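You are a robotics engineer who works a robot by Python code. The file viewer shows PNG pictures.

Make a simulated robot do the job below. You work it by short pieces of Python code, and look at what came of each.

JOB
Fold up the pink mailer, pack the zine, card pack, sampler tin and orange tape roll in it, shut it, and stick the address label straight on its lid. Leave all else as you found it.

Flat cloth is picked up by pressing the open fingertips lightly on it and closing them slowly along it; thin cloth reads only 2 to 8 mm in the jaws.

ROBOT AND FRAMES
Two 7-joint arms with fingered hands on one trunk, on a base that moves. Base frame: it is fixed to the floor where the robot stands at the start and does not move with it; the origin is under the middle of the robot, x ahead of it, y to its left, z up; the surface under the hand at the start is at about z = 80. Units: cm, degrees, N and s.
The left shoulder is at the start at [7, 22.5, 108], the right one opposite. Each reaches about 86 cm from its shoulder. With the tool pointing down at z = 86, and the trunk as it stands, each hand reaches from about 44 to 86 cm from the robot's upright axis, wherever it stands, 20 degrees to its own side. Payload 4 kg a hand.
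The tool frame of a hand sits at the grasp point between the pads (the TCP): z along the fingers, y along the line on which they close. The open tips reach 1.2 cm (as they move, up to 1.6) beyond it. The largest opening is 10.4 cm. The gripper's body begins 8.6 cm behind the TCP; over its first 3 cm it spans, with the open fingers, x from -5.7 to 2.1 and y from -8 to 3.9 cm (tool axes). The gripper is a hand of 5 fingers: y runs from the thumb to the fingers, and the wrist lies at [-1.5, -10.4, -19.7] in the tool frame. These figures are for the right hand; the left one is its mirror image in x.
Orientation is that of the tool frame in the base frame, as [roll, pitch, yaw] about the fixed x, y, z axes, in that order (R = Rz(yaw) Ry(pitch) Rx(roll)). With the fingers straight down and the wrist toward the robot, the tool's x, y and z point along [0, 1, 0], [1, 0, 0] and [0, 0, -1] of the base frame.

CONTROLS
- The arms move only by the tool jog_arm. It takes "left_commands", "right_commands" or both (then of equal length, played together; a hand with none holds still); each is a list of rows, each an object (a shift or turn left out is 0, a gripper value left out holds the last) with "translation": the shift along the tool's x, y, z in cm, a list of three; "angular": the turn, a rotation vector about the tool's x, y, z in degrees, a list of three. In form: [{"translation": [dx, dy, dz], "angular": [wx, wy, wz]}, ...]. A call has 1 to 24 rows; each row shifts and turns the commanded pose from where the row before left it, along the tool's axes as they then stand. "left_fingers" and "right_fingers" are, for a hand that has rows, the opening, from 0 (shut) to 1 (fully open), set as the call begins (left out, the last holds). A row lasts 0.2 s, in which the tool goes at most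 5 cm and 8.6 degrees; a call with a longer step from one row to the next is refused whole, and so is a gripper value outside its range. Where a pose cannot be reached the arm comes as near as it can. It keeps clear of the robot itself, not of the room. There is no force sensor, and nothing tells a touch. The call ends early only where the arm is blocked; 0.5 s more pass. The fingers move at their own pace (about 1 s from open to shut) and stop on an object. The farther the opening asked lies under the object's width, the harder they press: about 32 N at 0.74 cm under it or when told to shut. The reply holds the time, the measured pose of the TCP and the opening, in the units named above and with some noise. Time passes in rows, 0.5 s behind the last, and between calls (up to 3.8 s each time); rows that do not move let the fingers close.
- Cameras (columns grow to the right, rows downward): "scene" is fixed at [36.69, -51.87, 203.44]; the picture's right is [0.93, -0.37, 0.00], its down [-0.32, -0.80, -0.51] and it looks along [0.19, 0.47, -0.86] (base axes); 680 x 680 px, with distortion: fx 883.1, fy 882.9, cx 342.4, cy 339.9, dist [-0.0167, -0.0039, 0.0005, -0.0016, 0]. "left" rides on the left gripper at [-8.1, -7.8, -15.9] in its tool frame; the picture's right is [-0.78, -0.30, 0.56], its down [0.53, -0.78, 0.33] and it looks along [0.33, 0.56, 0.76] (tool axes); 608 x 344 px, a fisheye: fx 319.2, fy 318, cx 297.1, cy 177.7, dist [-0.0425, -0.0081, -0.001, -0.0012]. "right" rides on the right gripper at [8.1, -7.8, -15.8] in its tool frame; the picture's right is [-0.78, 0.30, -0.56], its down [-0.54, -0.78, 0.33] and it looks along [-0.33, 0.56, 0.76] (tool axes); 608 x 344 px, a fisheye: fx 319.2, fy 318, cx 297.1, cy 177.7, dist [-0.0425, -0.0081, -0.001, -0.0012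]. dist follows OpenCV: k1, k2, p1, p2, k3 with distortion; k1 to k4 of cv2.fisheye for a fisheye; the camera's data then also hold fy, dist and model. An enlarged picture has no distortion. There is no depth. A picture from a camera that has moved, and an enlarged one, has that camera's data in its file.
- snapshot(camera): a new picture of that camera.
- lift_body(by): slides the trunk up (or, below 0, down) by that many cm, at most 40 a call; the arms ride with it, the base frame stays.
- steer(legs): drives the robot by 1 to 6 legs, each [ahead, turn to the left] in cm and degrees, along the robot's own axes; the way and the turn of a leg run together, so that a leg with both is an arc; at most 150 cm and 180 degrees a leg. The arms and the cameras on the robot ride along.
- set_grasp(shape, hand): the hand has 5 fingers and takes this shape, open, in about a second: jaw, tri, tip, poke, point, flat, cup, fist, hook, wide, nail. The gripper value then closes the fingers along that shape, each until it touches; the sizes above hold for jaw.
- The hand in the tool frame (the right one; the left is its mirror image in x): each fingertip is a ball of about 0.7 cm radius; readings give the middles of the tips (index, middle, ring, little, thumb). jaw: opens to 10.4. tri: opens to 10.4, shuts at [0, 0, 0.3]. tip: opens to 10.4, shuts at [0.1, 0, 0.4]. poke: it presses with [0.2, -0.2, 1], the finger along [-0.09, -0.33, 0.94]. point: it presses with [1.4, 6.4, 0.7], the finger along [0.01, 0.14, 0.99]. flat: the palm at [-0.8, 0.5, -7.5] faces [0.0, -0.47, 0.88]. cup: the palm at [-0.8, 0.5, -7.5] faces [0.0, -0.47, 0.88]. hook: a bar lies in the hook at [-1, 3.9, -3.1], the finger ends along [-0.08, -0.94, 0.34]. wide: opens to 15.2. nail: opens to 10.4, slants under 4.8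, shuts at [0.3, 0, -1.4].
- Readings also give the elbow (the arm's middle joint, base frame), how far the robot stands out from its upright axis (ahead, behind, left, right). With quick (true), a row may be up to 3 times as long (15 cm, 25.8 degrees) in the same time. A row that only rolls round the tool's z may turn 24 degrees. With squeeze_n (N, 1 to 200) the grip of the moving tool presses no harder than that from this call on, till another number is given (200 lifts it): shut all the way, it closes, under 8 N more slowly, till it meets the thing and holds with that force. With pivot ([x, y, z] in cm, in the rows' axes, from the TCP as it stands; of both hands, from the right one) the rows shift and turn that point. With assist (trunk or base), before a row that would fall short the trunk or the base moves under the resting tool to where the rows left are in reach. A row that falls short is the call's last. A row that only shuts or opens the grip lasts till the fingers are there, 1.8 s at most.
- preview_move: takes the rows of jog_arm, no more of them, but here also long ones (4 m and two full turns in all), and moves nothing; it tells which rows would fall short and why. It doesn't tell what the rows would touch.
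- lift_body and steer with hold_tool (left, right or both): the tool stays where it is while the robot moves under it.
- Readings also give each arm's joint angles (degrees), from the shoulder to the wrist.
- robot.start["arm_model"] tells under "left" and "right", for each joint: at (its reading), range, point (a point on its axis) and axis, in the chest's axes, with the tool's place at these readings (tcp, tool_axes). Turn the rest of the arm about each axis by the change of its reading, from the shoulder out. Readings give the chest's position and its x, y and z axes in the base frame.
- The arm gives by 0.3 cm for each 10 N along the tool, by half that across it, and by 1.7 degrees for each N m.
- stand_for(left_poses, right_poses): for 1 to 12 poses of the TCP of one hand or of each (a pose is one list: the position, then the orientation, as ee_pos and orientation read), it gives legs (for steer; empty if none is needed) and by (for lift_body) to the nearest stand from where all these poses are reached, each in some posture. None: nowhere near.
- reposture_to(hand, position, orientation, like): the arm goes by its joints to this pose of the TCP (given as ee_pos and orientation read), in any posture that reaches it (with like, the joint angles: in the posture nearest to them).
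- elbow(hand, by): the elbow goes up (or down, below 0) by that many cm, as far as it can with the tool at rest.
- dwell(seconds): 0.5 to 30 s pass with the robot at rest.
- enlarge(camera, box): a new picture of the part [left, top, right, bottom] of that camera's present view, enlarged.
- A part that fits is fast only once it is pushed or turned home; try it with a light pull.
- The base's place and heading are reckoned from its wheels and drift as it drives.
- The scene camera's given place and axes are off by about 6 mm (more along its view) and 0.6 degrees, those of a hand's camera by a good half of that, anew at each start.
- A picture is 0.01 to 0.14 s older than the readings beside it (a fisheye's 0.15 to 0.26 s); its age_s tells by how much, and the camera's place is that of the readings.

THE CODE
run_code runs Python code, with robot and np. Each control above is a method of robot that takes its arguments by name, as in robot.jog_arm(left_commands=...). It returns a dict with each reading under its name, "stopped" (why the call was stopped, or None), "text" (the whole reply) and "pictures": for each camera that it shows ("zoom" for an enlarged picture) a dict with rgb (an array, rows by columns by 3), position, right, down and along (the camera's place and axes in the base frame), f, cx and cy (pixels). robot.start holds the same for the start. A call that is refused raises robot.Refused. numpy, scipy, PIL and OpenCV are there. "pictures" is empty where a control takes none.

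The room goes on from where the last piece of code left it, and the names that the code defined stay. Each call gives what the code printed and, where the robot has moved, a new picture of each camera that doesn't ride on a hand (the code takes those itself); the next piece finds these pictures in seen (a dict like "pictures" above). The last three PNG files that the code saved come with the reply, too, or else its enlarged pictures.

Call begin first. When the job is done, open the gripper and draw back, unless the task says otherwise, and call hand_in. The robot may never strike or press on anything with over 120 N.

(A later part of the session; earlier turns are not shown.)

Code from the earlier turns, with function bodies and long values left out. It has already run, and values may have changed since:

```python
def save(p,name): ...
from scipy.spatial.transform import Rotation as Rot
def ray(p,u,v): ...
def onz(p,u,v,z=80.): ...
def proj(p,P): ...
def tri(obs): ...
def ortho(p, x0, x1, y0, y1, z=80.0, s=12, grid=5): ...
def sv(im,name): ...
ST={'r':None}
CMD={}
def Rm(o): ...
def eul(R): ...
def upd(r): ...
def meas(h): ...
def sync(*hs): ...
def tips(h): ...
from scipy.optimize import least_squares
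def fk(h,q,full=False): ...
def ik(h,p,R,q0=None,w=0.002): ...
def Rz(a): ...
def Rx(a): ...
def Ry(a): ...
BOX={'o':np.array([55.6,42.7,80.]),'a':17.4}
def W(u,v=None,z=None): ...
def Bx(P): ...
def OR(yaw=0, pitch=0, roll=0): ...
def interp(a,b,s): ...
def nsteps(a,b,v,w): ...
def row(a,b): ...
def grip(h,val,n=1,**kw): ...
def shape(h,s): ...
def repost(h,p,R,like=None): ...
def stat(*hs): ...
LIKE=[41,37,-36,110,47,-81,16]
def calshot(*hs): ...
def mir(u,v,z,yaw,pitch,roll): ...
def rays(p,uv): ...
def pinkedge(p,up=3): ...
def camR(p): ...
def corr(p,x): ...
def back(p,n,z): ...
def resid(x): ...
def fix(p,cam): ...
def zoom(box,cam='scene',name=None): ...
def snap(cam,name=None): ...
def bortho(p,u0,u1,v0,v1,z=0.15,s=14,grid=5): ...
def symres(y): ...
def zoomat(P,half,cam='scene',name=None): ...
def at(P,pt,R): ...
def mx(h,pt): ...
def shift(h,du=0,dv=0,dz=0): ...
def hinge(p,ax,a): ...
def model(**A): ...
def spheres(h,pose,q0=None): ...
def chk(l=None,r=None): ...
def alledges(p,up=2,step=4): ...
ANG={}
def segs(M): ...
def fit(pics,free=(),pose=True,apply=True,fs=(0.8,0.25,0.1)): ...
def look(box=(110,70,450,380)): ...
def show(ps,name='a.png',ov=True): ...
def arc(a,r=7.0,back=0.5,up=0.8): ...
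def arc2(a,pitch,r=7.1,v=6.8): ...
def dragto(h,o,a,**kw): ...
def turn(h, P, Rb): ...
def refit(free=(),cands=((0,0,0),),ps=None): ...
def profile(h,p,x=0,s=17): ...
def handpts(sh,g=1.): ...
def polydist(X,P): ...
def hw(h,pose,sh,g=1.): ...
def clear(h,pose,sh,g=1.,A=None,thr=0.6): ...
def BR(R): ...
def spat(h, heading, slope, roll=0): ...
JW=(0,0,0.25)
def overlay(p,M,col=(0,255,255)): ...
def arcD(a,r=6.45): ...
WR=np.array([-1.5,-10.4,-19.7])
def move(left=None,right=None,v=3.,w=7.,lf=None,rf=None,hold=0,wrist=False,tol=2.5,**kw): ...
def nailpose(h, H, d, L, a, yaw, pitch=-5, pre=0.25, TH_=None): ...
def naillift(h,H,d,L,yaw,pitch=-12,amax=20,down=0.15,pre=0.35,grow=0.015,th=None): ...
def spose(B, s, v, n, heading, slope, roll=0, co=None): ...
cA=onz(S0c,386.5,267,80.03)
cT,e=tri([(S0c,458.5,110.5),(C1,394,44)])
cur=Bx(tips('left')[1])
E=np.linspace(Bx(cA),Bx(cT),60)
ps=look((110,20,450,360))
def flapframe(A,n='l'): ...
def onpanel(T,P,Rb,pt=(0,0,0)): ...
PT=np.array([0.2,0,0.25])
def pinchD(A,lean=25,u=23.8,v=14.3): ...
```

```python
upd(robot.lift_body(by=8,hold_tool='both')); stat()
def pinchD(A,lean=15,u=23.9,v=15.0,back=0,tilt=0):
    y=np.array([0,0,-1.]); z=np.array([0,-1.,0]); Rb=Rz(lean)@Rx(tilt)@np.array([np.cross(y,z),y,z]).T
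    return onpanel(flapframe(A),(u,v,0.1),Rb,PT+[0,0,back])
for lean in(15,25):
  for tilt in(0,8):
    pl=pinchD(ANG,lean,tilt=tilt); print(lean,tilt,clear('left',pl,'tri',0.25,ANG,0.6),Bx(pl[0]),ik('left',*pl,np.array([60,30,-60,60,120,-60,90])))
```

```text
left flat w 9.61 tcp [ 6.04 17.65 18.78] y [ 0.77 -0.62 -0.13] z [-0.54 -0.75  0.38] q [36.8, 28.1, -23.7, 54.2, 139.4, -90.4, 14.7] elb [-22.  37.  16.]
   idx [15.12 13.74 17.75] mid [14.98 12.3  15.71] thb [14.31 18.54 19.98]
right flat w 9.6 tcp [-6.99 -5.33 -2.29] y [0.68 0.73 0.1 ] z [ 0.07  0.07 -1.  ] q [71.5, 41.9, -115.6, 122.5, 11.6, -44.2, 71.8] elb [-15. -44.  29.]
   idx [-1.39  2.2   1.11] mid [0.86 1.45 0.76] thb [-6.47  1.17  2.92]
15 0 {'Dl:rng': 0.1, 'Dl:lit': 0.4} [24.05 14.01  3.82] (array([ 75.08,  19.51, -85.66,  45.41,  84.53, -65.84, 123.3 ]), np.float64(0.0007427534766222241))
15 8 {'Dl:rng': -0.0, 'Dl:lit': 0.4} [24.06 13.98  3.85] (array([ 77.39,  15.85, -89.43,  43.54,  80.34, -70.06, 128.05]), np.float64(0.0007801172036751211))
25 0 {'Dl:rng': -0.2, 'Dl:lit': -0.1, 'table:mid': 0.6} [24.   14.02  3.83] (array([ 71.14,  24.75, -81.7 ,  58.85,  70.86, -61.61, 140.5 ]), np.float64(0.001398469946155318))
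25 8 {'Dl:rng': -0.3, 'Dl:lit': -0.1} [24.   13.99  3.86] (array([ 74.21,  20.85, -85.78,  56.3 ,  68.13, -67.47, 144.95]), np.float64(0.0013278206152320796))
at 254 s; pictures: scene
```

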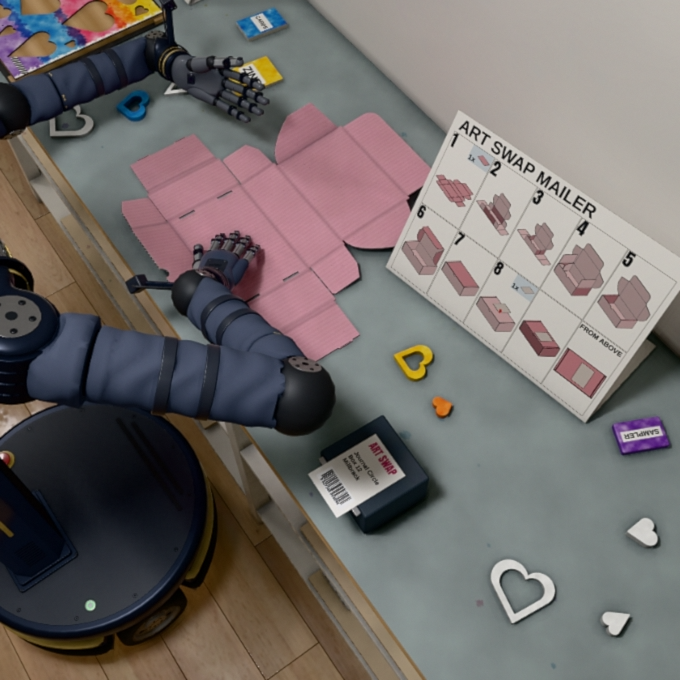

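```python
print(clear('left',pinchD(ANG,15),'jaw',0.25,ANG,0.6))
move(left=shift('left',dv=3,dz=2))
shape('left','jaw'); grip('left',0.27,4)
move(left=pinchD(ANG,15,back=8),wrist=True,hold=1)
move(left=pinchD(ANG,15,back=0),v=1,hold=2); stat('left')
ps=look(); show(ps); zoomat(W(24,14,4),45,'scene','b.png');
```

```text
{}
left jaw w 2.82 tcp [24.05 13.85  4.12] y [-0.02  0.68 -0.74] z [ 0.25 -0.71 -0.66] q [70.5, 19.0, -73.3, 46.2, 74.1, -70.5, 123.3] elb [-11.  31.  28.]
   idx [24.68 15.06  2.37] mid [23.1  14.73  2.1 ] thb [24.15 12.17  5.53]
at 264 s; pictures: scene, a.png, b.png
```

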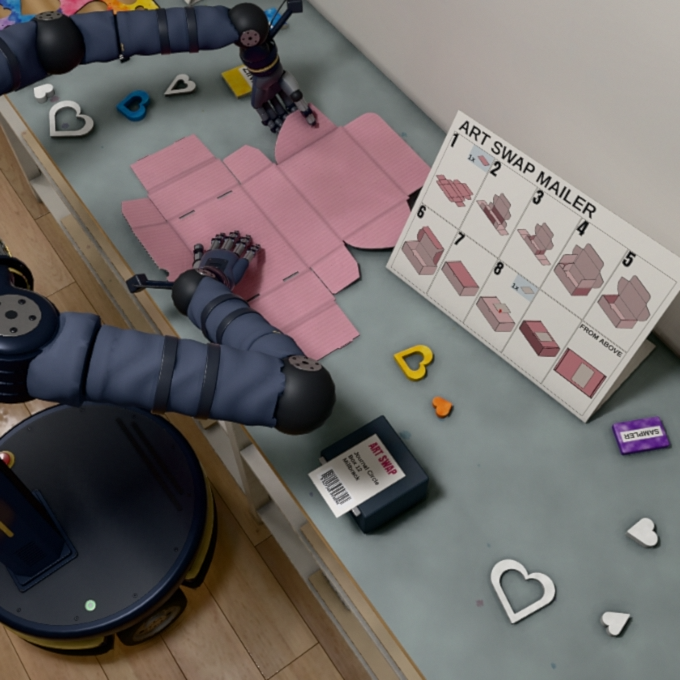

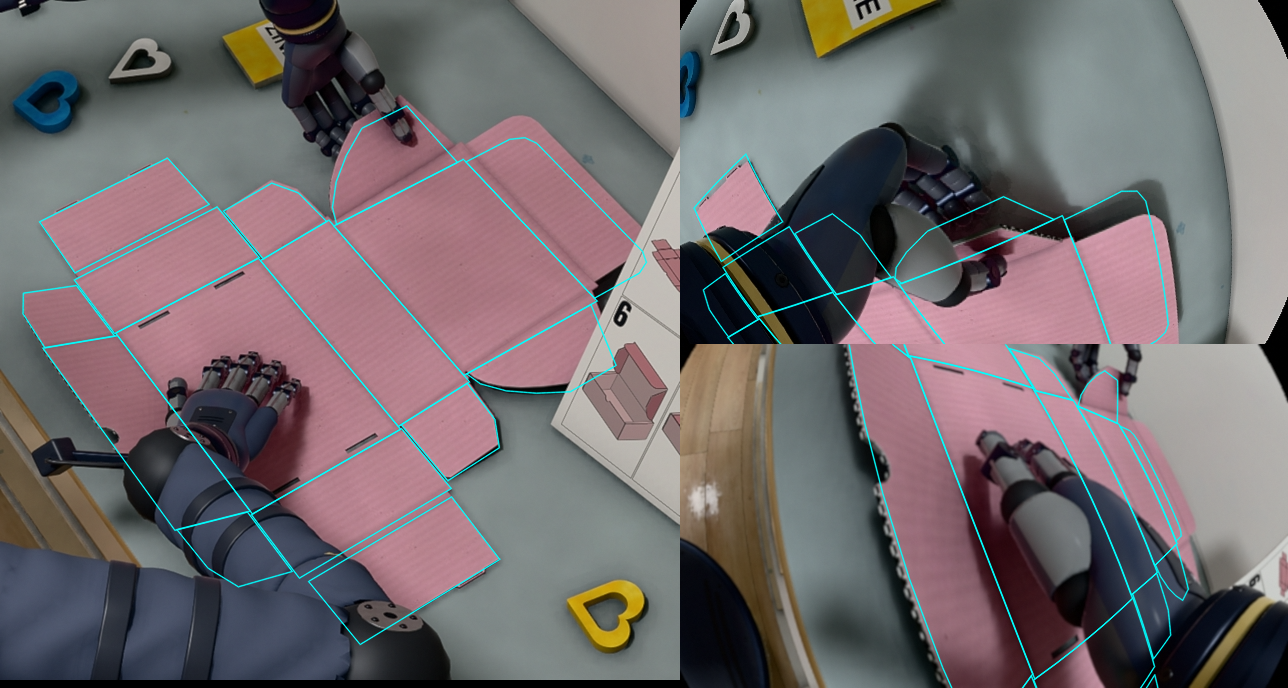

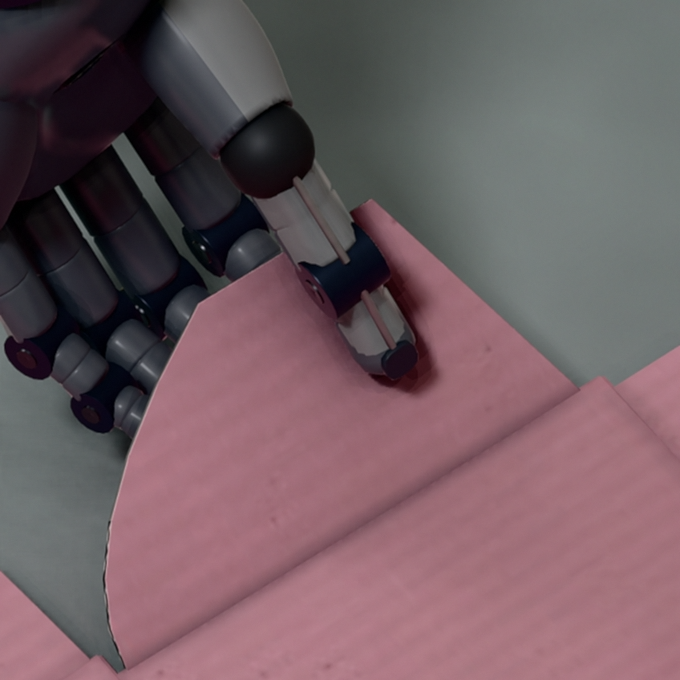

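```python
ANG.update(B=4,L=2,Dl=42); fit(ps,['B','L','Dl'],fs=(0.5,0.2,0.1)); show(ps,'b.png')
move(left=pinchD(ANG,15,back=0),v=0.5)
print(grip('left',0,3,squeeze_n=18)); stat('left')
ps=look(); fit(ps,['B','L','Dl'],fs=(0.5,0.2,0.1)); show(ps)
```

```text
fit d [0.01 0.   0.05] {'B': 9.5, 'L': -3.4, 'Dl': 41.2} med 0.04
0.0
left jaw w 0.0 tcp [23.48 13.95  5.77] y [ 0.08  0.66 -0.75] z [ 0.33 -0.73 -0.6 ] q [69.5, 26.1, -74.8, 59.9, 71.5, -64.6, 130.1] elb [-13.  35.  28.]
   idx [24.13 13.93  5.51] mid [22.61 13.69  4.92] thb [23.51 13.21  6.36]
fit d [-0.01  0.   -0.01] {'B': 9.6, 'L': -3.0, 'Dl': 43.0} med 0.05
at 267 s; pictures: scene, b.png, a.png
```

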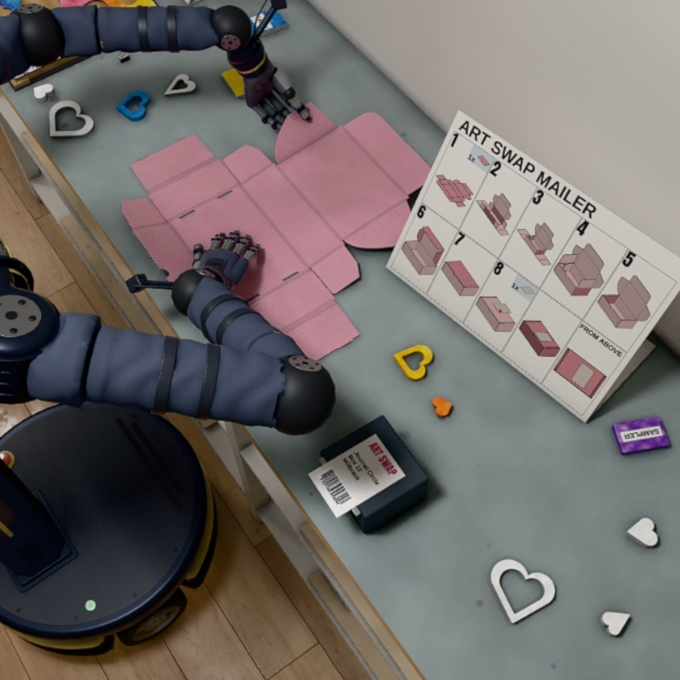

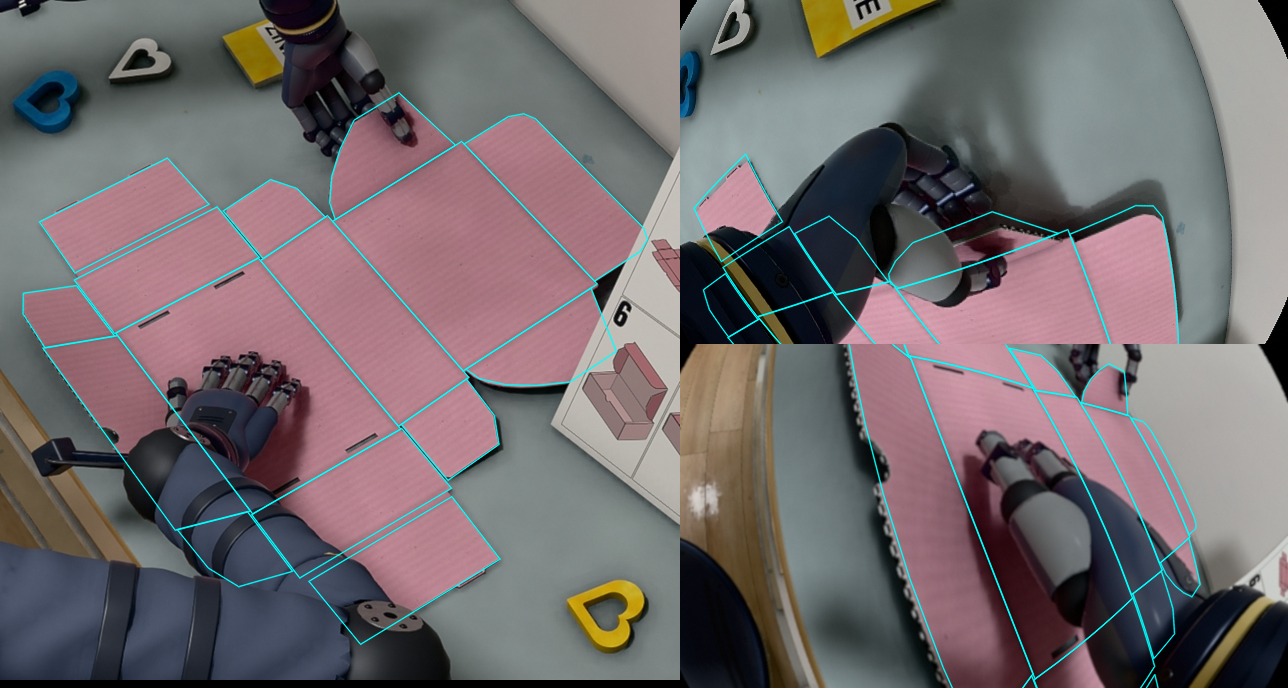

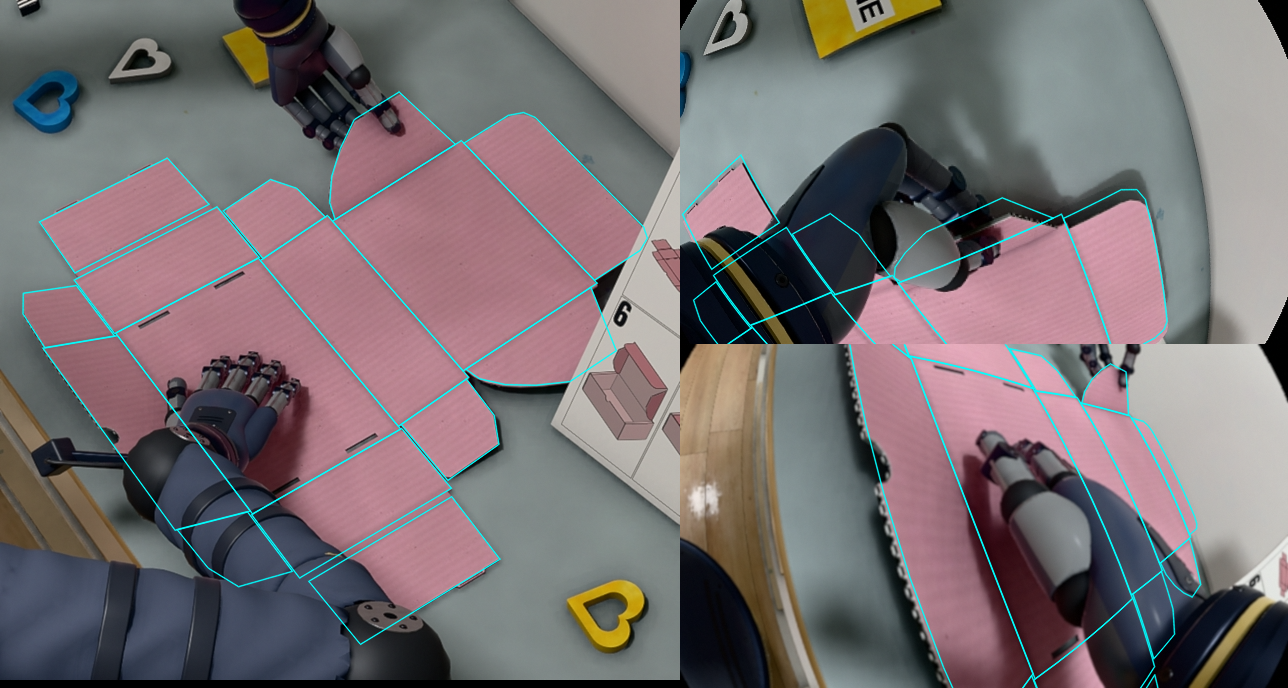

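```python
path=[pinchD(dict(B=B,L=L,Dl=D),15) for B,L,D in((15,-2,41),(25,0,38),(35,1,34),(45,2,28),(55,2,20),(62,2,12))]
move(left=path,v=0.8,w=4,hold=1); stat('left')
ANG.update(B=62,L=2,Dl=15); ps=look((110,20,450,360)); fit(ps,['B','L','Dl']); show(ps)
```

```text
left jaw w 0.0 tcp [13.99 15.19 15.42] y [ 0.88  0.22 -0.43] z [ 0.31 -0.94  0.15] q [43.1, 53.6, -65.7, 94.1, 30.7, 5.7, 147.1] elb [-27.  47.  23.]
   idx [14.62 15.02 15.71] mid [14.22 14.63 14.34] thb [13.29 14.72 15.88]
fit d [-0.02  0.14  0.66] {'B': 63.2, 'L': -4.6, 'Dl': 18.3} med 0.07
at 272 s; pictures: scene, a.png
```

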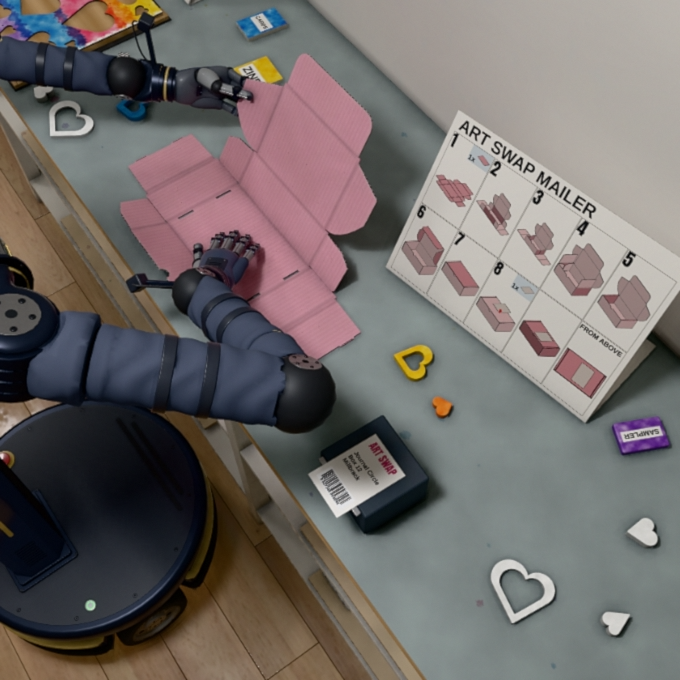

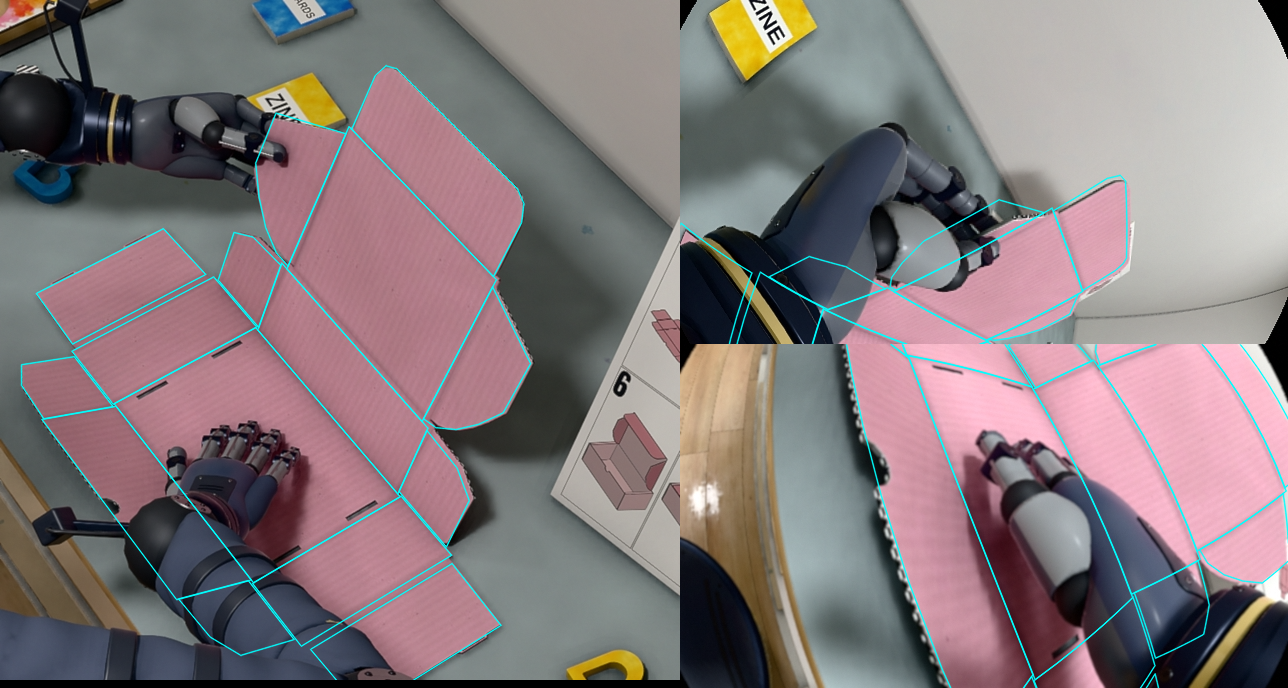

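```python
for B,L,D in((65,2,0),(65,2,-15),(65,2,-30),(75,2,-15),(90,2,-5),(113,2,-5)):
    pl=pinchD(dict(B=B,L=L,Dl=D),15); X,r_,N=hw('left',pl,'jaw',0); print(B,D,'low',round((X[:,2]-r_).min(),1),Bx(pl[0]+pl[1]@mx('left',WR)))
move(left=[pinchD(dict(B=B,L=L,Dl=D),15) for B,L,D in((65,2,0),(66,2,-15),(66,2,-30))],v=0.8,w=4,hold=1); stat('left')
ANG.update(B=66,L=-4,Dl=-20); ps=look((110,20,450,360)); fit(ps,['B','L','Dl']); show(ps)
```

```text
65 0 low 7.5 [ 2.04 33.93 13.29]
65 -15 low 6.3 [ 7.96 35.83 10.78]
65 -30 low 3.8 [14.13 35.99  8.16]
75 -15 low 6.4 [ 6.09 35.83 10.7 ]
90 -5 low 5.5 [-0.95 34.75  9.84]
113 -5 low 1.4 [-4.08 34.75  5.78]
Traceback (most recent call last):
  File "code54", line 4, in <module>
    move(left=[pinchD(dict(B=B,L=L,Dl=D),15) for B,L,D in((65,2,0),(66,2,-15),(66,2,-30))],v=0.8,w=4,hold=1); stat('left')
    ~~~~^^^^^^^^^^^^^^^^^^^^^^^^^^^^^^^^^^^^^^^^^^^^^^^^^^^^^^^^^^^^^^^^^^^^^^^^^^^^^^^^^^^^^^^^^^^^^^^^^^^^
  File "code37", line 24, in move
    if e>0.3: raise RuntimeError('%s unreachable at row %d of %d: %s err %.1f'%(h,j,len(seq[h]),np.round(q),e))
              ^^^^^^^^^^^^^^^^^^^^^^^^^^^^^^^^^^^^^^^^^^^^^^^^^^^^^^^^^^^^^^^^^^^^^^^^^^^^^^^^^^^^^^^^^^^^^^^^^
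RuntimeError: left unreachable at row 11 of 12: [  73.   20. -145.   28.   64.   89.  170.] err 1.0
at 272 s; pictures: none, as the robot has not moved
```

```python
def preview(h,path):
    seq=[CMD[h]]+path; r=robot.preview_move(**{h+'_commands':[row(a,b) for a,b in zip(seq[:-1],seq[1:])]}); return r
path=[pinchD(dict(B=B,L=L,Dl=D),15) for B,L,D in((65,2,0),(66,2,-15),(66,2,-30))]
r=preview('left',path); print({k:v for k,v in r.items() if k!='pictures'})
upd(robot.elbow(hand='left',by=-7)); stat('left')
q=None
for B,L,D in((64,2,6),(65,2,0),(66,2,-8),(66,2,-15),(66,2,-22),(66,2,-30)):
    q,e=ik('left',*pinchD(dict(B=B,L=L,Dl=D),15),q); print(np.round(q),round(e,2))
```

```text
{'stopped': None, 'text': 'every row is in reach\nleft fingertips at the last pose, as now bent (base frame): [[66.4, 56.6, 95.2], [65.9, 56.1, 93.8], [65.2, 55.9, 92.3], [64.4, 56.5, 90.5], [65.1, 57.0, 95.1]]', 'every row is in reach': '', 'left fingertips at the last pose, as now bent (base frame)': [[66.4, 56.6, 95.2], [65.9, 56.1, 93.8], [65.2, 55.9, 92.3], [64.4, 56.5, 90.5], [65.1, 57.0, 95.1]]}
left jaw w 0.0 tcp [14.14 14.87 15.44] y [ 0.88  0.21 -0.43] z [ 0.29 -0.94  0.15] q [42.1, 53.4, -64.2, 94.3, 22.8, 5.2, 154.5] elb [-26.  48.  23.]
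   idx [14.89 14.79 15.9 ] mid [14.29 14.29 14.3 ] thb [13.44 14.41 15.9 ]
[ 47.  53. -71.  89.  20.  16. 159.] 0.0
[ 51.  51. -76.  82.  17.  27. 165.] 0.0
[ 55.  47. -81.  71.  14.  41. 170.] 0.0
[ 62.  42. -93.  59.  21.  54. 170.] 0.0
[  69.   33. -110.   45.   32.   70.  170.] 0.0
[  73.   20. -145.   29.   64.   89.  170.] 0.97
at 273 s; pictures: scene
```

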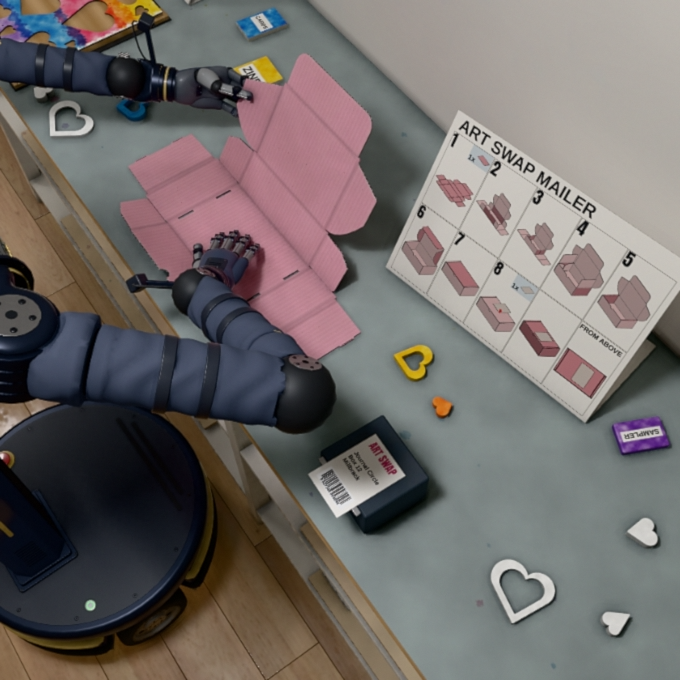

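```python
def move(left=None,right=None,v=3.,w=7.,lf=None,rf=None,hold=0,wrist=False,tol=2.5,**kw):
    T={h:(x if isinstance(x,list) else [x]) for h,x in(('left',left),('right',right)) if x is not None}
    n=max(len(x) for x in T.values())
    for h in T: T[h]=T[h]+[T[h][-1]]*(n-len(T[h]))
    seq={h:[CMD[h]] for h in T}
    for i in range(n):
        k=max(nsteps(seq[h][-1],T[h][i],v,w) for h in T)
        while True:
            new={}
            for h in T:
                a=seq[h][-1]; b=T[h][i]; c=mx(h,WR)*(1 if wrist else 0)
                L=[interp((a[0]+a[1]@c,a[1]),(b[0]+b[1]@c,b[1]),(j+1)/k) for j in range(k)]
                new[h]=[(p-R@c,R) for p,R in L]
            if max(np.linalg.norm(x[0]-y[0]) for h in T for x,y in zip([seq[h][-1]]+new[h],new[h]))<4.9: break
            k+=1
        for h in T: seq[h]+=new[h]
    N=len(seq[h])-1; idx=sorted(set(np.round(np.linspace(0,N,min(N,24)+1)).astype(int)))
    pv=robot.preview_move(**{h+'_commands':[row(seq[h][a],seq[h][b]) for a,b in zip(idx[:-1],idx[1:])] for h in T})
    if 'every row is in reach' not in pv['text']: raise RuntimeError(pv['text'])
    for h in T: seq[h]+=[seq[h][-1]]*hold
    N=len(seq[h])-1
    for s in range(0,N,24):
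        args=dict(kw)
        for h in T: args[h+'_commands']=[row(seq[h][j],seq[h][j+1]) for j in range(s,min(N,s+24))]
        if s==0:
            if lf is not None: args['left_fingers']=float(lf)
            if rf is not None: args['right_fingers']=float(rf)
        r=upd(robot.jog_arm(**args))
        extra=[l for l in r['text'].split('\n') if not l.startswith(('time','left_','right_','trunk','robot x','stands','chest','left joints','right joints'))]
        if extra: print('TEXT',extra)
        for h in T: CMD[h]=seq[h][min(N,s+24)]
        bad=bool(r['stopped'])
        for h in T:
            p,R=meas(h); e=np.linalg.norm(p-CMD[h][0]); ea=np.degrees(Rot.from_matrix(R.T@CMD[h][1]).magnitude())
            if (e>0.4 or ea>1.5) and (s+24>=N or e>tol): print(h,'off by',np.round(Rz(-BOX['a'])@(p-CMD[h][0]),2),round(ea,1))
            if e>tol or ea>8: bad=True
            if r[h+'_elbow'][2]<96: print(h,'elbow low',Bx(r[h+'_elbow']))
        if bad:
            print(r['text']); sync(*T); raise RuntimeError('move missed')
    return True
move(left=[pinchD(dict(B=B,L=L,Dl=D),15) for B,L,D in((65,2,0),(66,2,-15),(66,2,-30))],v=0.8,w=4,hold=1); stat('left')
ANG.update(B=66,L=-4,Dl=-20); ps=look((110,20,450,360)); fit(ps,['B','L','Dl']); show(ps)
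```

```text
left off by [-0.13 -0.15  0.38] 2.1
left jaw w 0.0 tcp [16.02 14.49 14.84] y [ 0.82 -0.47 -0.32] z [-0.32 -0.85  0.41] q [69.8, 22.9, -127.6, 27.7, 47.9, 84.9, 172.6] elb [-12.  34.  26.]
   idx [16.39 14.06 15.4 ] mid [15.73 13.61 13.8 ] thb [15.19 14.67 15.28]
fit d [ 0.05 -0.19 -1.03] {'B': 63.4, 'L': 3.0, 'Dl': -8.9} med 0.04
at 276 s; pictures: scene, a.png
```

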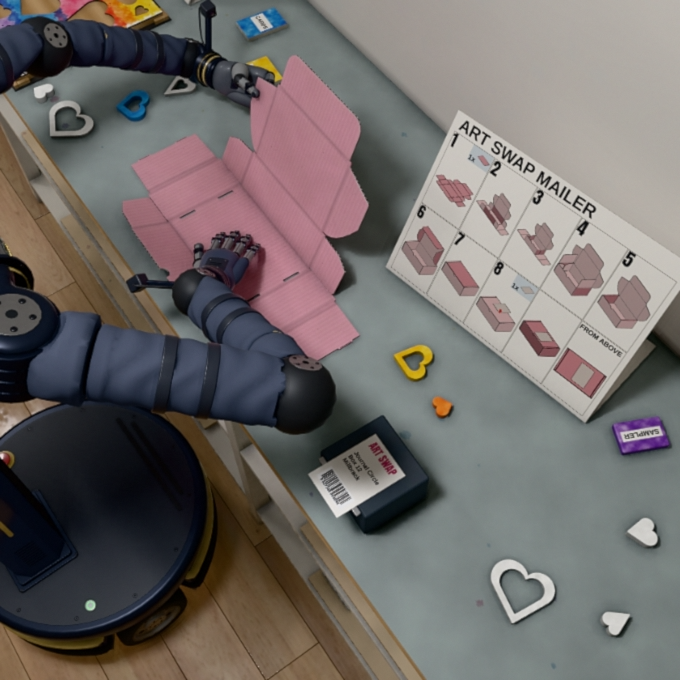

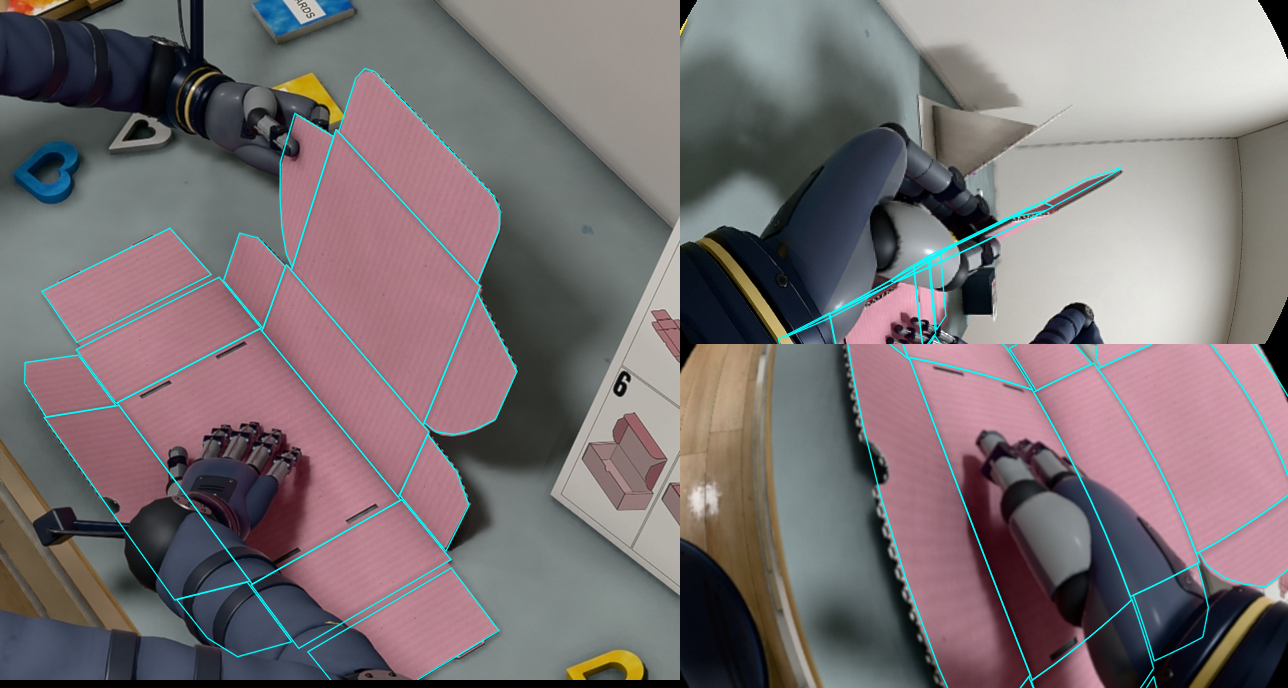

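```python
move(left=[pinchD(dict(B=B,L=L,Dl=D),15) for B,L,D in((66,2,-15),(68,2,0),(76,2,8),(86,2,8))],v=0.8,w=4,hold=1); stat('left')
ANG.update(B=85,L=0,Dl=10); ps=look((110,20,450,360)); fit(ps,['B','L','Dl']); show(ps)
def pushD(B,L,co,v,yaw=0,g=0.6,lean=5):
    A=dict(B=B,L=L,Dl=12); T=flapframe(A); T0=flapframe(dict(B=co,Dl=yaw))
    y=np.array([0,0,-1.]); z=np.array([0,-1.,0]); Rb=T0[:3,:3]@Rz(lean)@np.array([np.cross(y,z),y,z]).T
    return at((T@[23.3,v,0.1-0.9,1])[:3],(1.0,0.7+5.15*g,0.4),BR(Rb))
for B,L,co in((86,2,86),(100,8,95),(115,10,105)):
    pl=pushD(B,L,co,12,0); X,r_,N=hw('left',pl,'jaw',0.6); print(B,'low',round((X[:,2]-r_).min(),1),clear('left',pl,'jaw',0.6,dict(ANG,B=B,L=L,Dl=12),0.3)); chk(pl)
```

```text
left off by [-0.13 -0.18  0.21] 2.5
left jaw w 0.0 tcp [ 7.49 15.06 16.89] y [ 0.98  0.18 -0.03] z [ 0.18 -0.95  0.25] q [63.6, 56.9, -105.4, 96.5, 74.7, 45.1, 94.6] elb [-25.  48.  29.]
   idx [ 7.91 14.9  17.66] mid [ 8.09 14.5  15.93] thb [ 6.65 14.62 17.02]
fit d [-0.03  0.13  0.38] {'B': 85.8, 'L': -3.0, 'Dl': 20.9} med 0.07
86 low 10.4 {'Dl:idxT': 0.1, 'Dl:midT': 0.0, 'Dl:rngT': 0.0, 'Dl:litT': 0.3}
gap 24.3 (9, 5) | L [  74   59 -113  101   62   36  105] 0.0 low 10.5 | R [  72   41 -117  121   15  -44   71] 0.0 low 1.7
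100 low 7.8 {'Dl:midT': -0.0, 'Dl:rng': 0.3, 'Dl:rngT': -0.3, 'Dl:lit': -0.0, 'Dl:litT': -0.4}
gap 22.7 (9, 5) | L [  66   63 -111  105   61   43   92] 0.0 low 8.0 | R [  72   41 -117  121   15  -44   71] 0.0 low 1.7
115 low 3.9 {'Dl:midT': -0.0, 'Dl:rng': 0.0, 'Dl:rngT': -0.5, 'Dl:lit': -0.5, 'Dl:litT': -0.8}
gap 21.6 (9, 5) | L [  59   62 -111  104   58   53   80] 0.0 low 4.0 | R [  72   41 -117  121   15  -44   71] 0.0 low 1.7
at 280 s; pictures: scene, a.png
```

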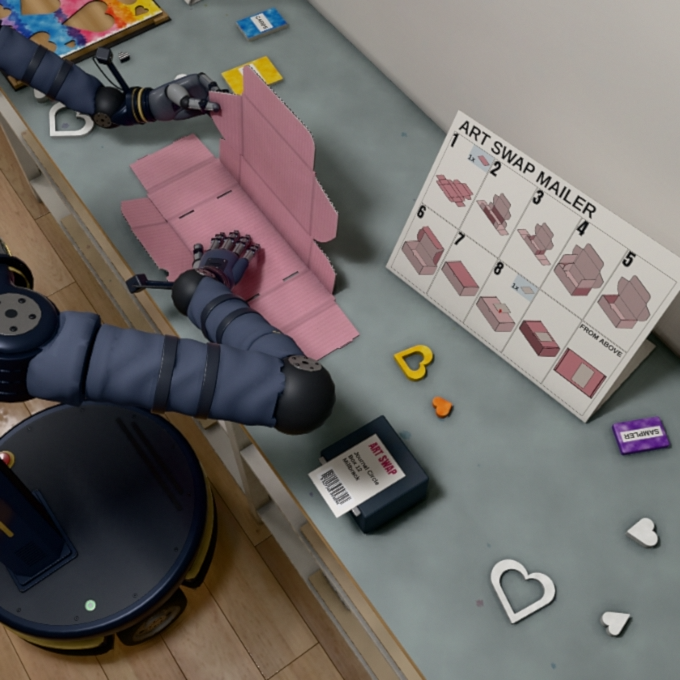

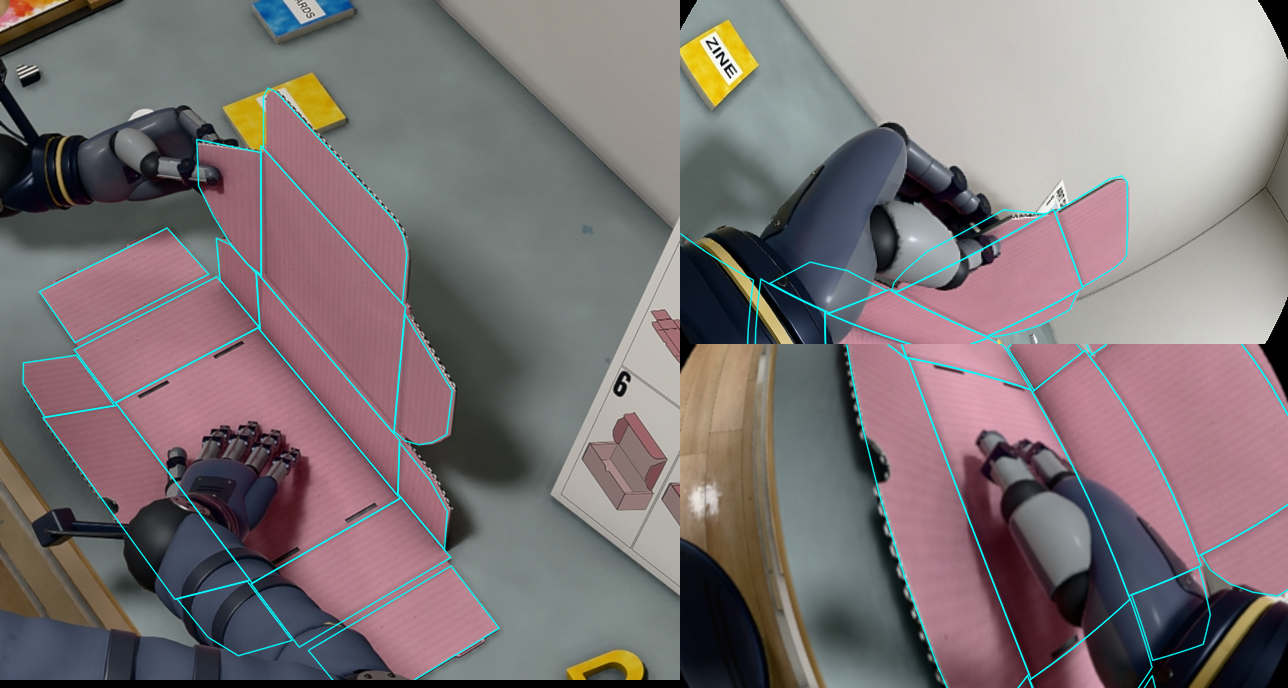

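```python
def pin2(B,lag,lean,L=-2,D=14):
    a=pinchD(dict(B=B,L=L,Dl=D),15); b=pinchD(dict(B=B-lag,L=L,Dl=D-5),lean); return (a[0]+a[1]@PT-b[1]@PT,b[1])
print(Bx(pin2(87,0,15)[0]),Bx(CMD['left'][0]))
pl=pin2(115,5,5); X,r_,N=hw('left',pl,'jaw',0); print((X[:,2]-r_).min())
move(left=[pin2(95,1,12),pin2(105,3,8),pin2(115,5,5)],v=0.8,w=4,hold=1); stat('left')
ANG.update(B=112,L=0,Dl=20); ps=look((90,20,430,360)); fit(ps,['B','L','Dl']); show(ps)
```

```text
[ 7.49 15.15 16.73] [ 7.74 15.06 16.68]
3.3473168136235616
left off by [-0.11 -0.28  0.57] 2.5
left jaw w 0.0 tcp [-0.44 14.85 15.43] y [0.93 0.2  0.31] z [ 0.16 -0.98  0.13] q [54.6, 62.2, -104.1, 103.7, 68.2, 55.6, 70.9] elb [-28.  50.  28.]
   idx [-0.27 14.55 16.26] mid [ 0.58 14.36 14.56] thb [-1.25 14.38 15.22]
fit d [-0.33 -0.05  1.75] {'B': 97.9, 'L': 36.3, 'Dl': 260.4} med 0.05
at 282 s; pictures: scene, a.png
```

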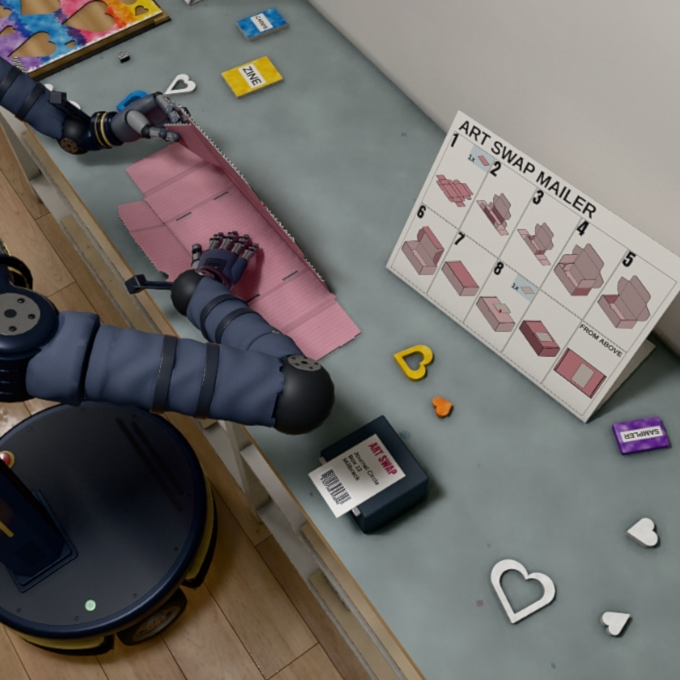

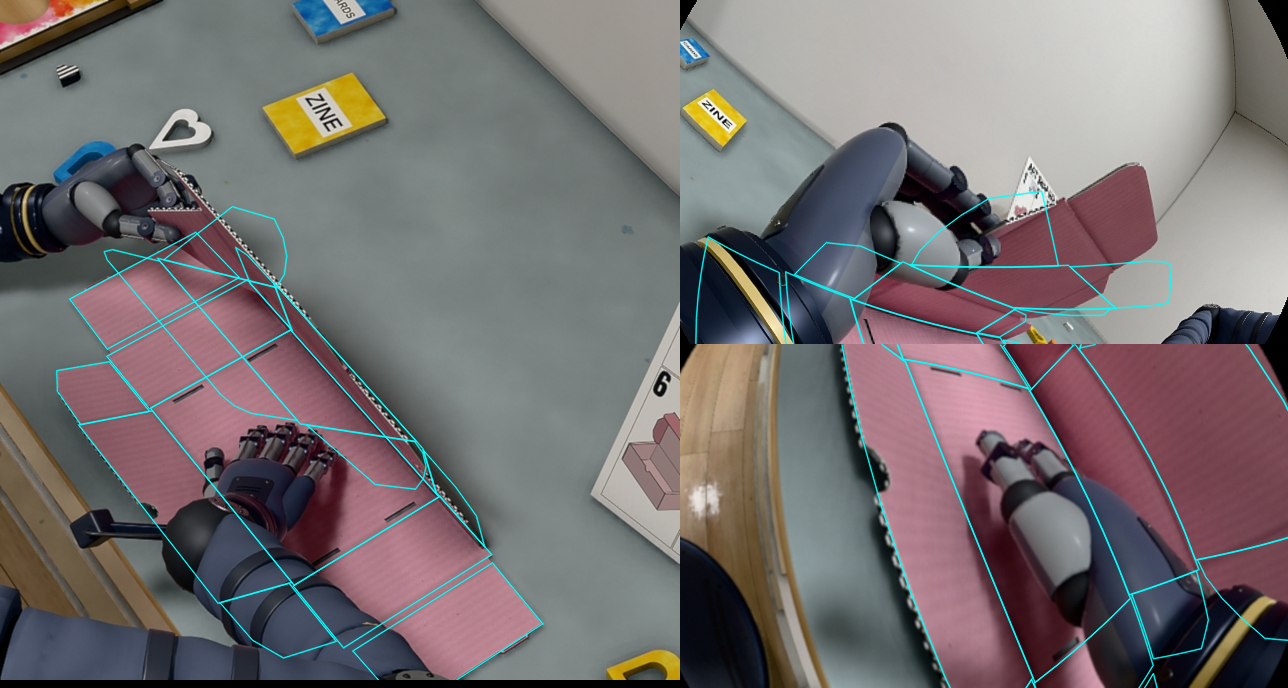

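```python
def fit(pics,free=(),pose=True,apply=True,fs=(0.8,0.25,0.1),prior=0.02):
    E=[]
    for p in pics:
        try: d=rays(p,alledges(p))@camR(p).T
        except Exception: continue
        E.append((np.array(p['position']),d/np.linalg.norm(d,axis=1)[:,None]))
    o0,a0=BOX['o'].copy(),BOX['a']; x0=np.r_[0,0,0,[ANG.get(k,0) for k in free]].astype(float)
    def res(x):
        A=dict(ANG); A.update(zip(free,x[3:])); S=segs(model(**A)); k=1. if pose else 0.
        S=o0+Rz(a0)@np.r_[x[:2]*k,0]+S@Rz(a0+x[2]*k).T; out=[]
        for o,d in E:
            a=S[:,0]-o; e=S[:,1]-S[:,0]; ad=d@a.T; ed=d@e.T
            ae=(a*e).sum(1)[None]-ad*ed; ee=(e*e).sum(1)[None]-ed*ed+1e-9; aa=(a*a).sum(1)[None]-ad*ad
            t=np.clip(-ae/ee,0,1); out.append(np.sqrt(np.maximum((aa+2*t*ae+t*t*ee).min(1),1e-8)))
        return np.r_[np.concatenate(out),x[:3]*1e-3,np.repeat((x[3:]-x0[3:])*prior/5,25)]
    x=x0.copy(); lim=np.r_[6,6,15,[25]*len(free)]
    for f_ in fs:
        s=least_squares(res,x,loss='cauchy',f_scale=f_,bounds=(x0-lim,x0+lim),x_scale=np.r_[1,1,3,[8]*len(free)],max_nfev=30,jac=lambda x:np.array([(res(x+e*0.01)-res(x-e*0.01))/0.02 for e in np.eye(len(x))]).T); x=s.x
    print('fit d',x[:3],dict(zip(free,np.round(x[3:],1).tolist())),'med %.2f'%np.median(s.fun))
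    if apply:
        if pose: BOX['o']=o0+Rz(a0)@np.r_[x[:2],0]; BOX['a']=a0+x[2]
        ANG.update(zip(free,x[3:]))
ANG.update(B=110,L=0,Dl=20); fit(ps,['B','L','Dl'],fs=(0.3,0.1))
move(left=[pin2(105,3,8),pin2(92,1,12)],v=0.8,w=4)
grip('left',0.5,3)
move(left=shift('left',dv=9,dz=3),v=2,hold=2)
ANG.update(B=88,L=0,Dl=15); ps=look((110,20,450,360)); fit(ps,['B','L','Dl']); show(ps); print(BOX)
```

```text
fit d [-0. -0. -0.] {'B': 115.7, 'L': -13.5, 'Dl': 20.0} med 0.03
left off by [-0.15 -0.33  0.31] 2.7
left off by [-0.67 -0.51  0.53] 2.4
fit d [ 0.13 -0.07 -0.57] {'B': 65.0, 'L': -2.6, 'Dl': 9.0} med 0.04
{'o': array([53.43, 38.9 , 80.03]), 'a': np.float64(13.708006568381897)}
at 288 s; pictures: scene, a.png
```

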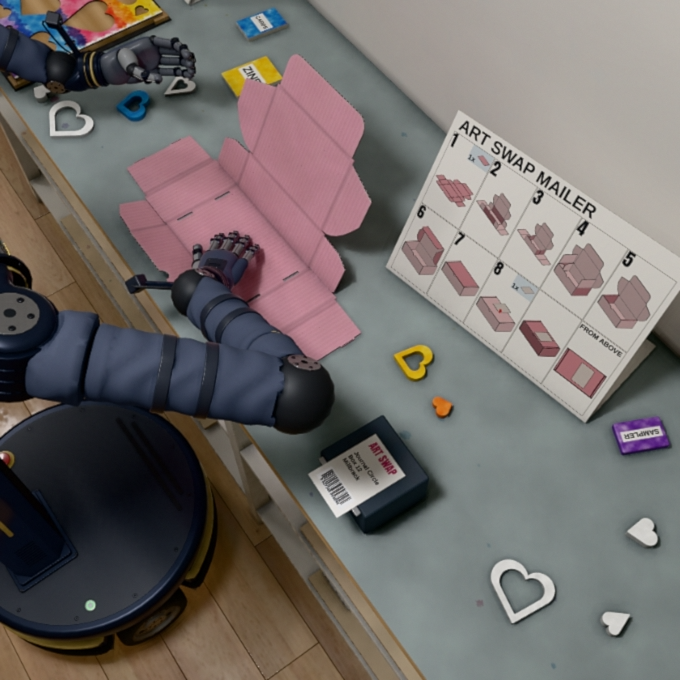

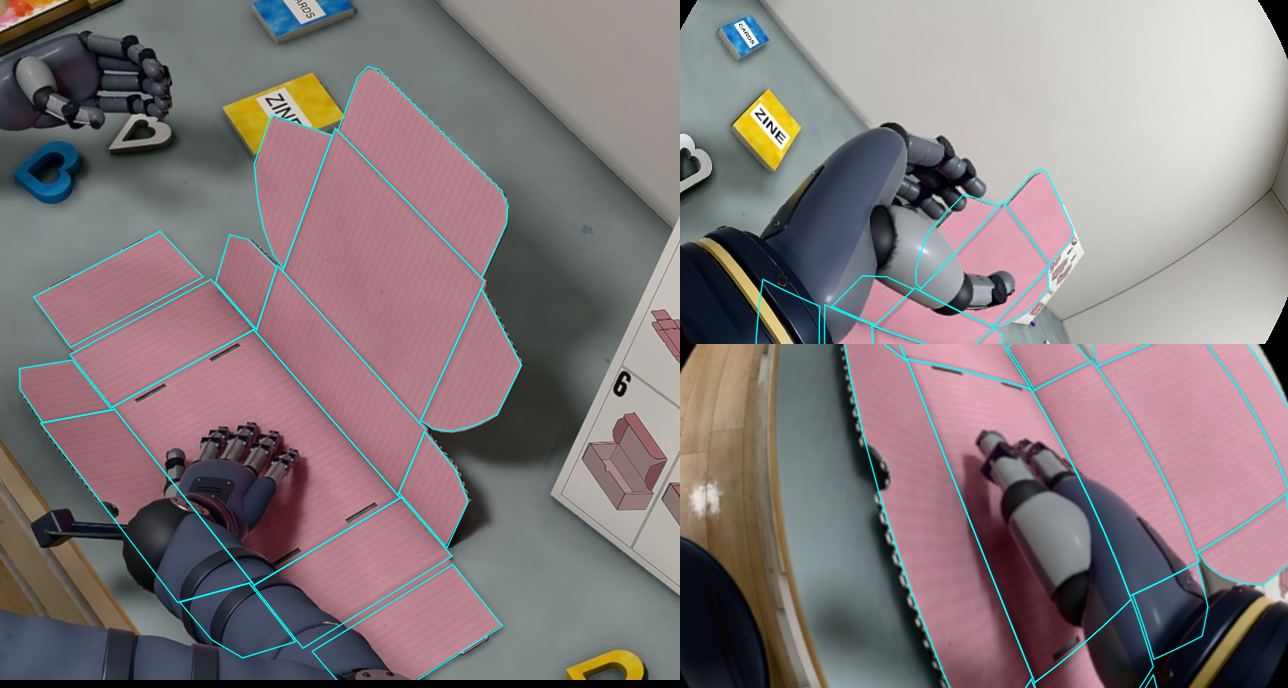

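```python
move(right=shift('right',dz=10),left=shift('left',dv=4,dz=8))
move(right=(W(-6,-22,18),OR(45,-3)))
upd(robot.steer(legs=[[-7,0]])); sync()
repost('left',W(-12,18,16),OR(-20,-5),LIKE)
shape('left','nail'); grip('left',0.45,5); TH=np.array(ST['r']['left_fingertips'][4])
shape('right','jaw'); stat()
ps=look((110,20,450,360)); fit(ps,['F','B','L','Dl']); show(ps)
def pushF(a,r=5.8,v=7,yaw=-15,pitch=-8):
    P=np.array([-7.45,v,0.1])+Ry(a)@np.array([-r,0,-0.9]); return at(P,TH,OR(yaw,pitch))
hR=at((2.3,-8,0.5),JW,OR(85))
for a in (25,60,90,120,150):
    print(a,clear('left',pushF(a),'nail',1,dict(ANG,F=a),0.5),clear('right',hR,'jaw',1,dict(ANG,F=a),0.5)); chk(pushF(a),hR)
```

```text
left off by [-0.73 -0.46  0.36] 2.3
left nail w 4.47 tcp [-12.01  18.1   15.95] y [ 0.94 -0.34  0.09] z [ 0.08 -0.03 -1.  ] q [27.3, 51.2, -27.1, 142.0, 43.6, -87.5, 37.8] elb [-36.  47.  20.]
   idx [-9.29 16.96 17.56] mid [-12.43  19.29  20.55] thb [-15.04  19.2   17.04]
right jaw w 9.98 tcp [-12.79 -22.04  18.27] y [0.7  0.71 0.06] z [ 0.04  0.04 -1.  ] q [117.4, 80.7, -121.0, 135.1, 82.4, -44.5, 12.3] elb [-40. -55.  40.]
   idx [ -9.01 -17.37  18.39] mid [ -7.67 -18.39  18.19] thb [-17.12 -25.    17.61]
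fit d [-0.13 -0.12 -0.05] {'F': 25.2, 'B': 64.0, 'L': -1.6, 'Dl': 9.7} med 0.06
25 {'F:thb': 0.1, 'F:thbT': -0.0} {'base:idx': 0.1, 'base:idxT': -0.6, 'base:mid': 0.2, 'base:midT': -0.6, 'base:rngT': -0.2, 'Sr:thbT': -0.4, 'table:idx': 0.3, 'table:idxT': -0.4, 'table:mid': 0.4, 'table:midT': -0.5, 'table:rngT': -0.1, 'table:thbT': -0.3}
gap 13.1 (5, 5) | L [ 18  29 -51 124   2 -77  45] 0.0 low 5.3 | R [ 75  32 -98  76 113 -46 -55] 0.0 low 5.8
60 {'F:thbT': -0.0} {'base:idx': 0.1, 'base:idxT': -0.6, 'base:mid': 0.2, 'base:midT': -0.6, 'base:rngT': -0.2, 'Sr:thbT': -0.4, 'table:idx': 0.3, 'table:idxT': -0.4, 'table:mid': 0.4, 'table:midT': -0.5, 'table:rngT': -0.1, 'table:thbT': -0.3}
gap 12.1 (5, 5) | L [ 23  28 -50 124   7 -81  44] 0.0 low 6.2 | R [ 75  32 -98  76 113 -46 -55] 0.0 low 5.8
90 {'F:thbT': 0.0} {'base:idx': 0.1, 'base:idxT': -0.6, 'base:mid': 0.2, 'base:midT': -0.6, 'base:rngT': -0.2, 'Sr:thbT': -0.4, 'table:idx': 0.3, 'table:idxT': -0.4, 'table:mid': 0.4, 'table:midT': -0.5, 'table:rngT': -0.1, 'table:thbT': -0.3}
gap 10.8 (5, 5) | L [ 27  27 -49 120  11 -81  42] 0.0 low 7.0 | R [ 75  32 -98  76 113 -46 -55] 0.0 low 5.8
120 {'F:thbT': 0.0} {'base:idx': 0.1, 'base:idxT': -0.6, 'base:mid': 0.2, 'base:midT': -0.6, 'base:rngT': -0.2, 'Sr:thbT': -0.4, 'table:idx': 0.3, 'table:idxT': -0.4, 'table:mid': 0.4, 'table:midT': -0.5, 'table:rngT': -0.1, 'table:thbT': -0.3}
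gap 9.5 (5, 5) | L [ 30  25 -48 115  13 -78  40] 0.0 low 7.5 | R [ 75  32 -98  76 113 -46 -55] 0.0 low 5.8
150 {'F:thbT': 0.1} {'base:idx': 0.1, 'base:idxT': -0.6, 'base:mid': 0.2, 'base:midT': -0.6, 'base:rngT': -0.2, 'Sr:thbT': -0.4, 'table:idx': 0.3, 'table:idxT': -0.4, 'table:mid': 0.4, 'table:midT': -0.5, 'table:rngT': -0.1, 'table:thbT': -0.3}
gap 8.5 (5, 5) | L [ 31  24 -48 108  13 -73  38] 0.0 low 7.3 | R [ 75  32 -98  76 113 -46 -55] 0.0 low 5.8
at 300 s; pictures: scene, a.png
```

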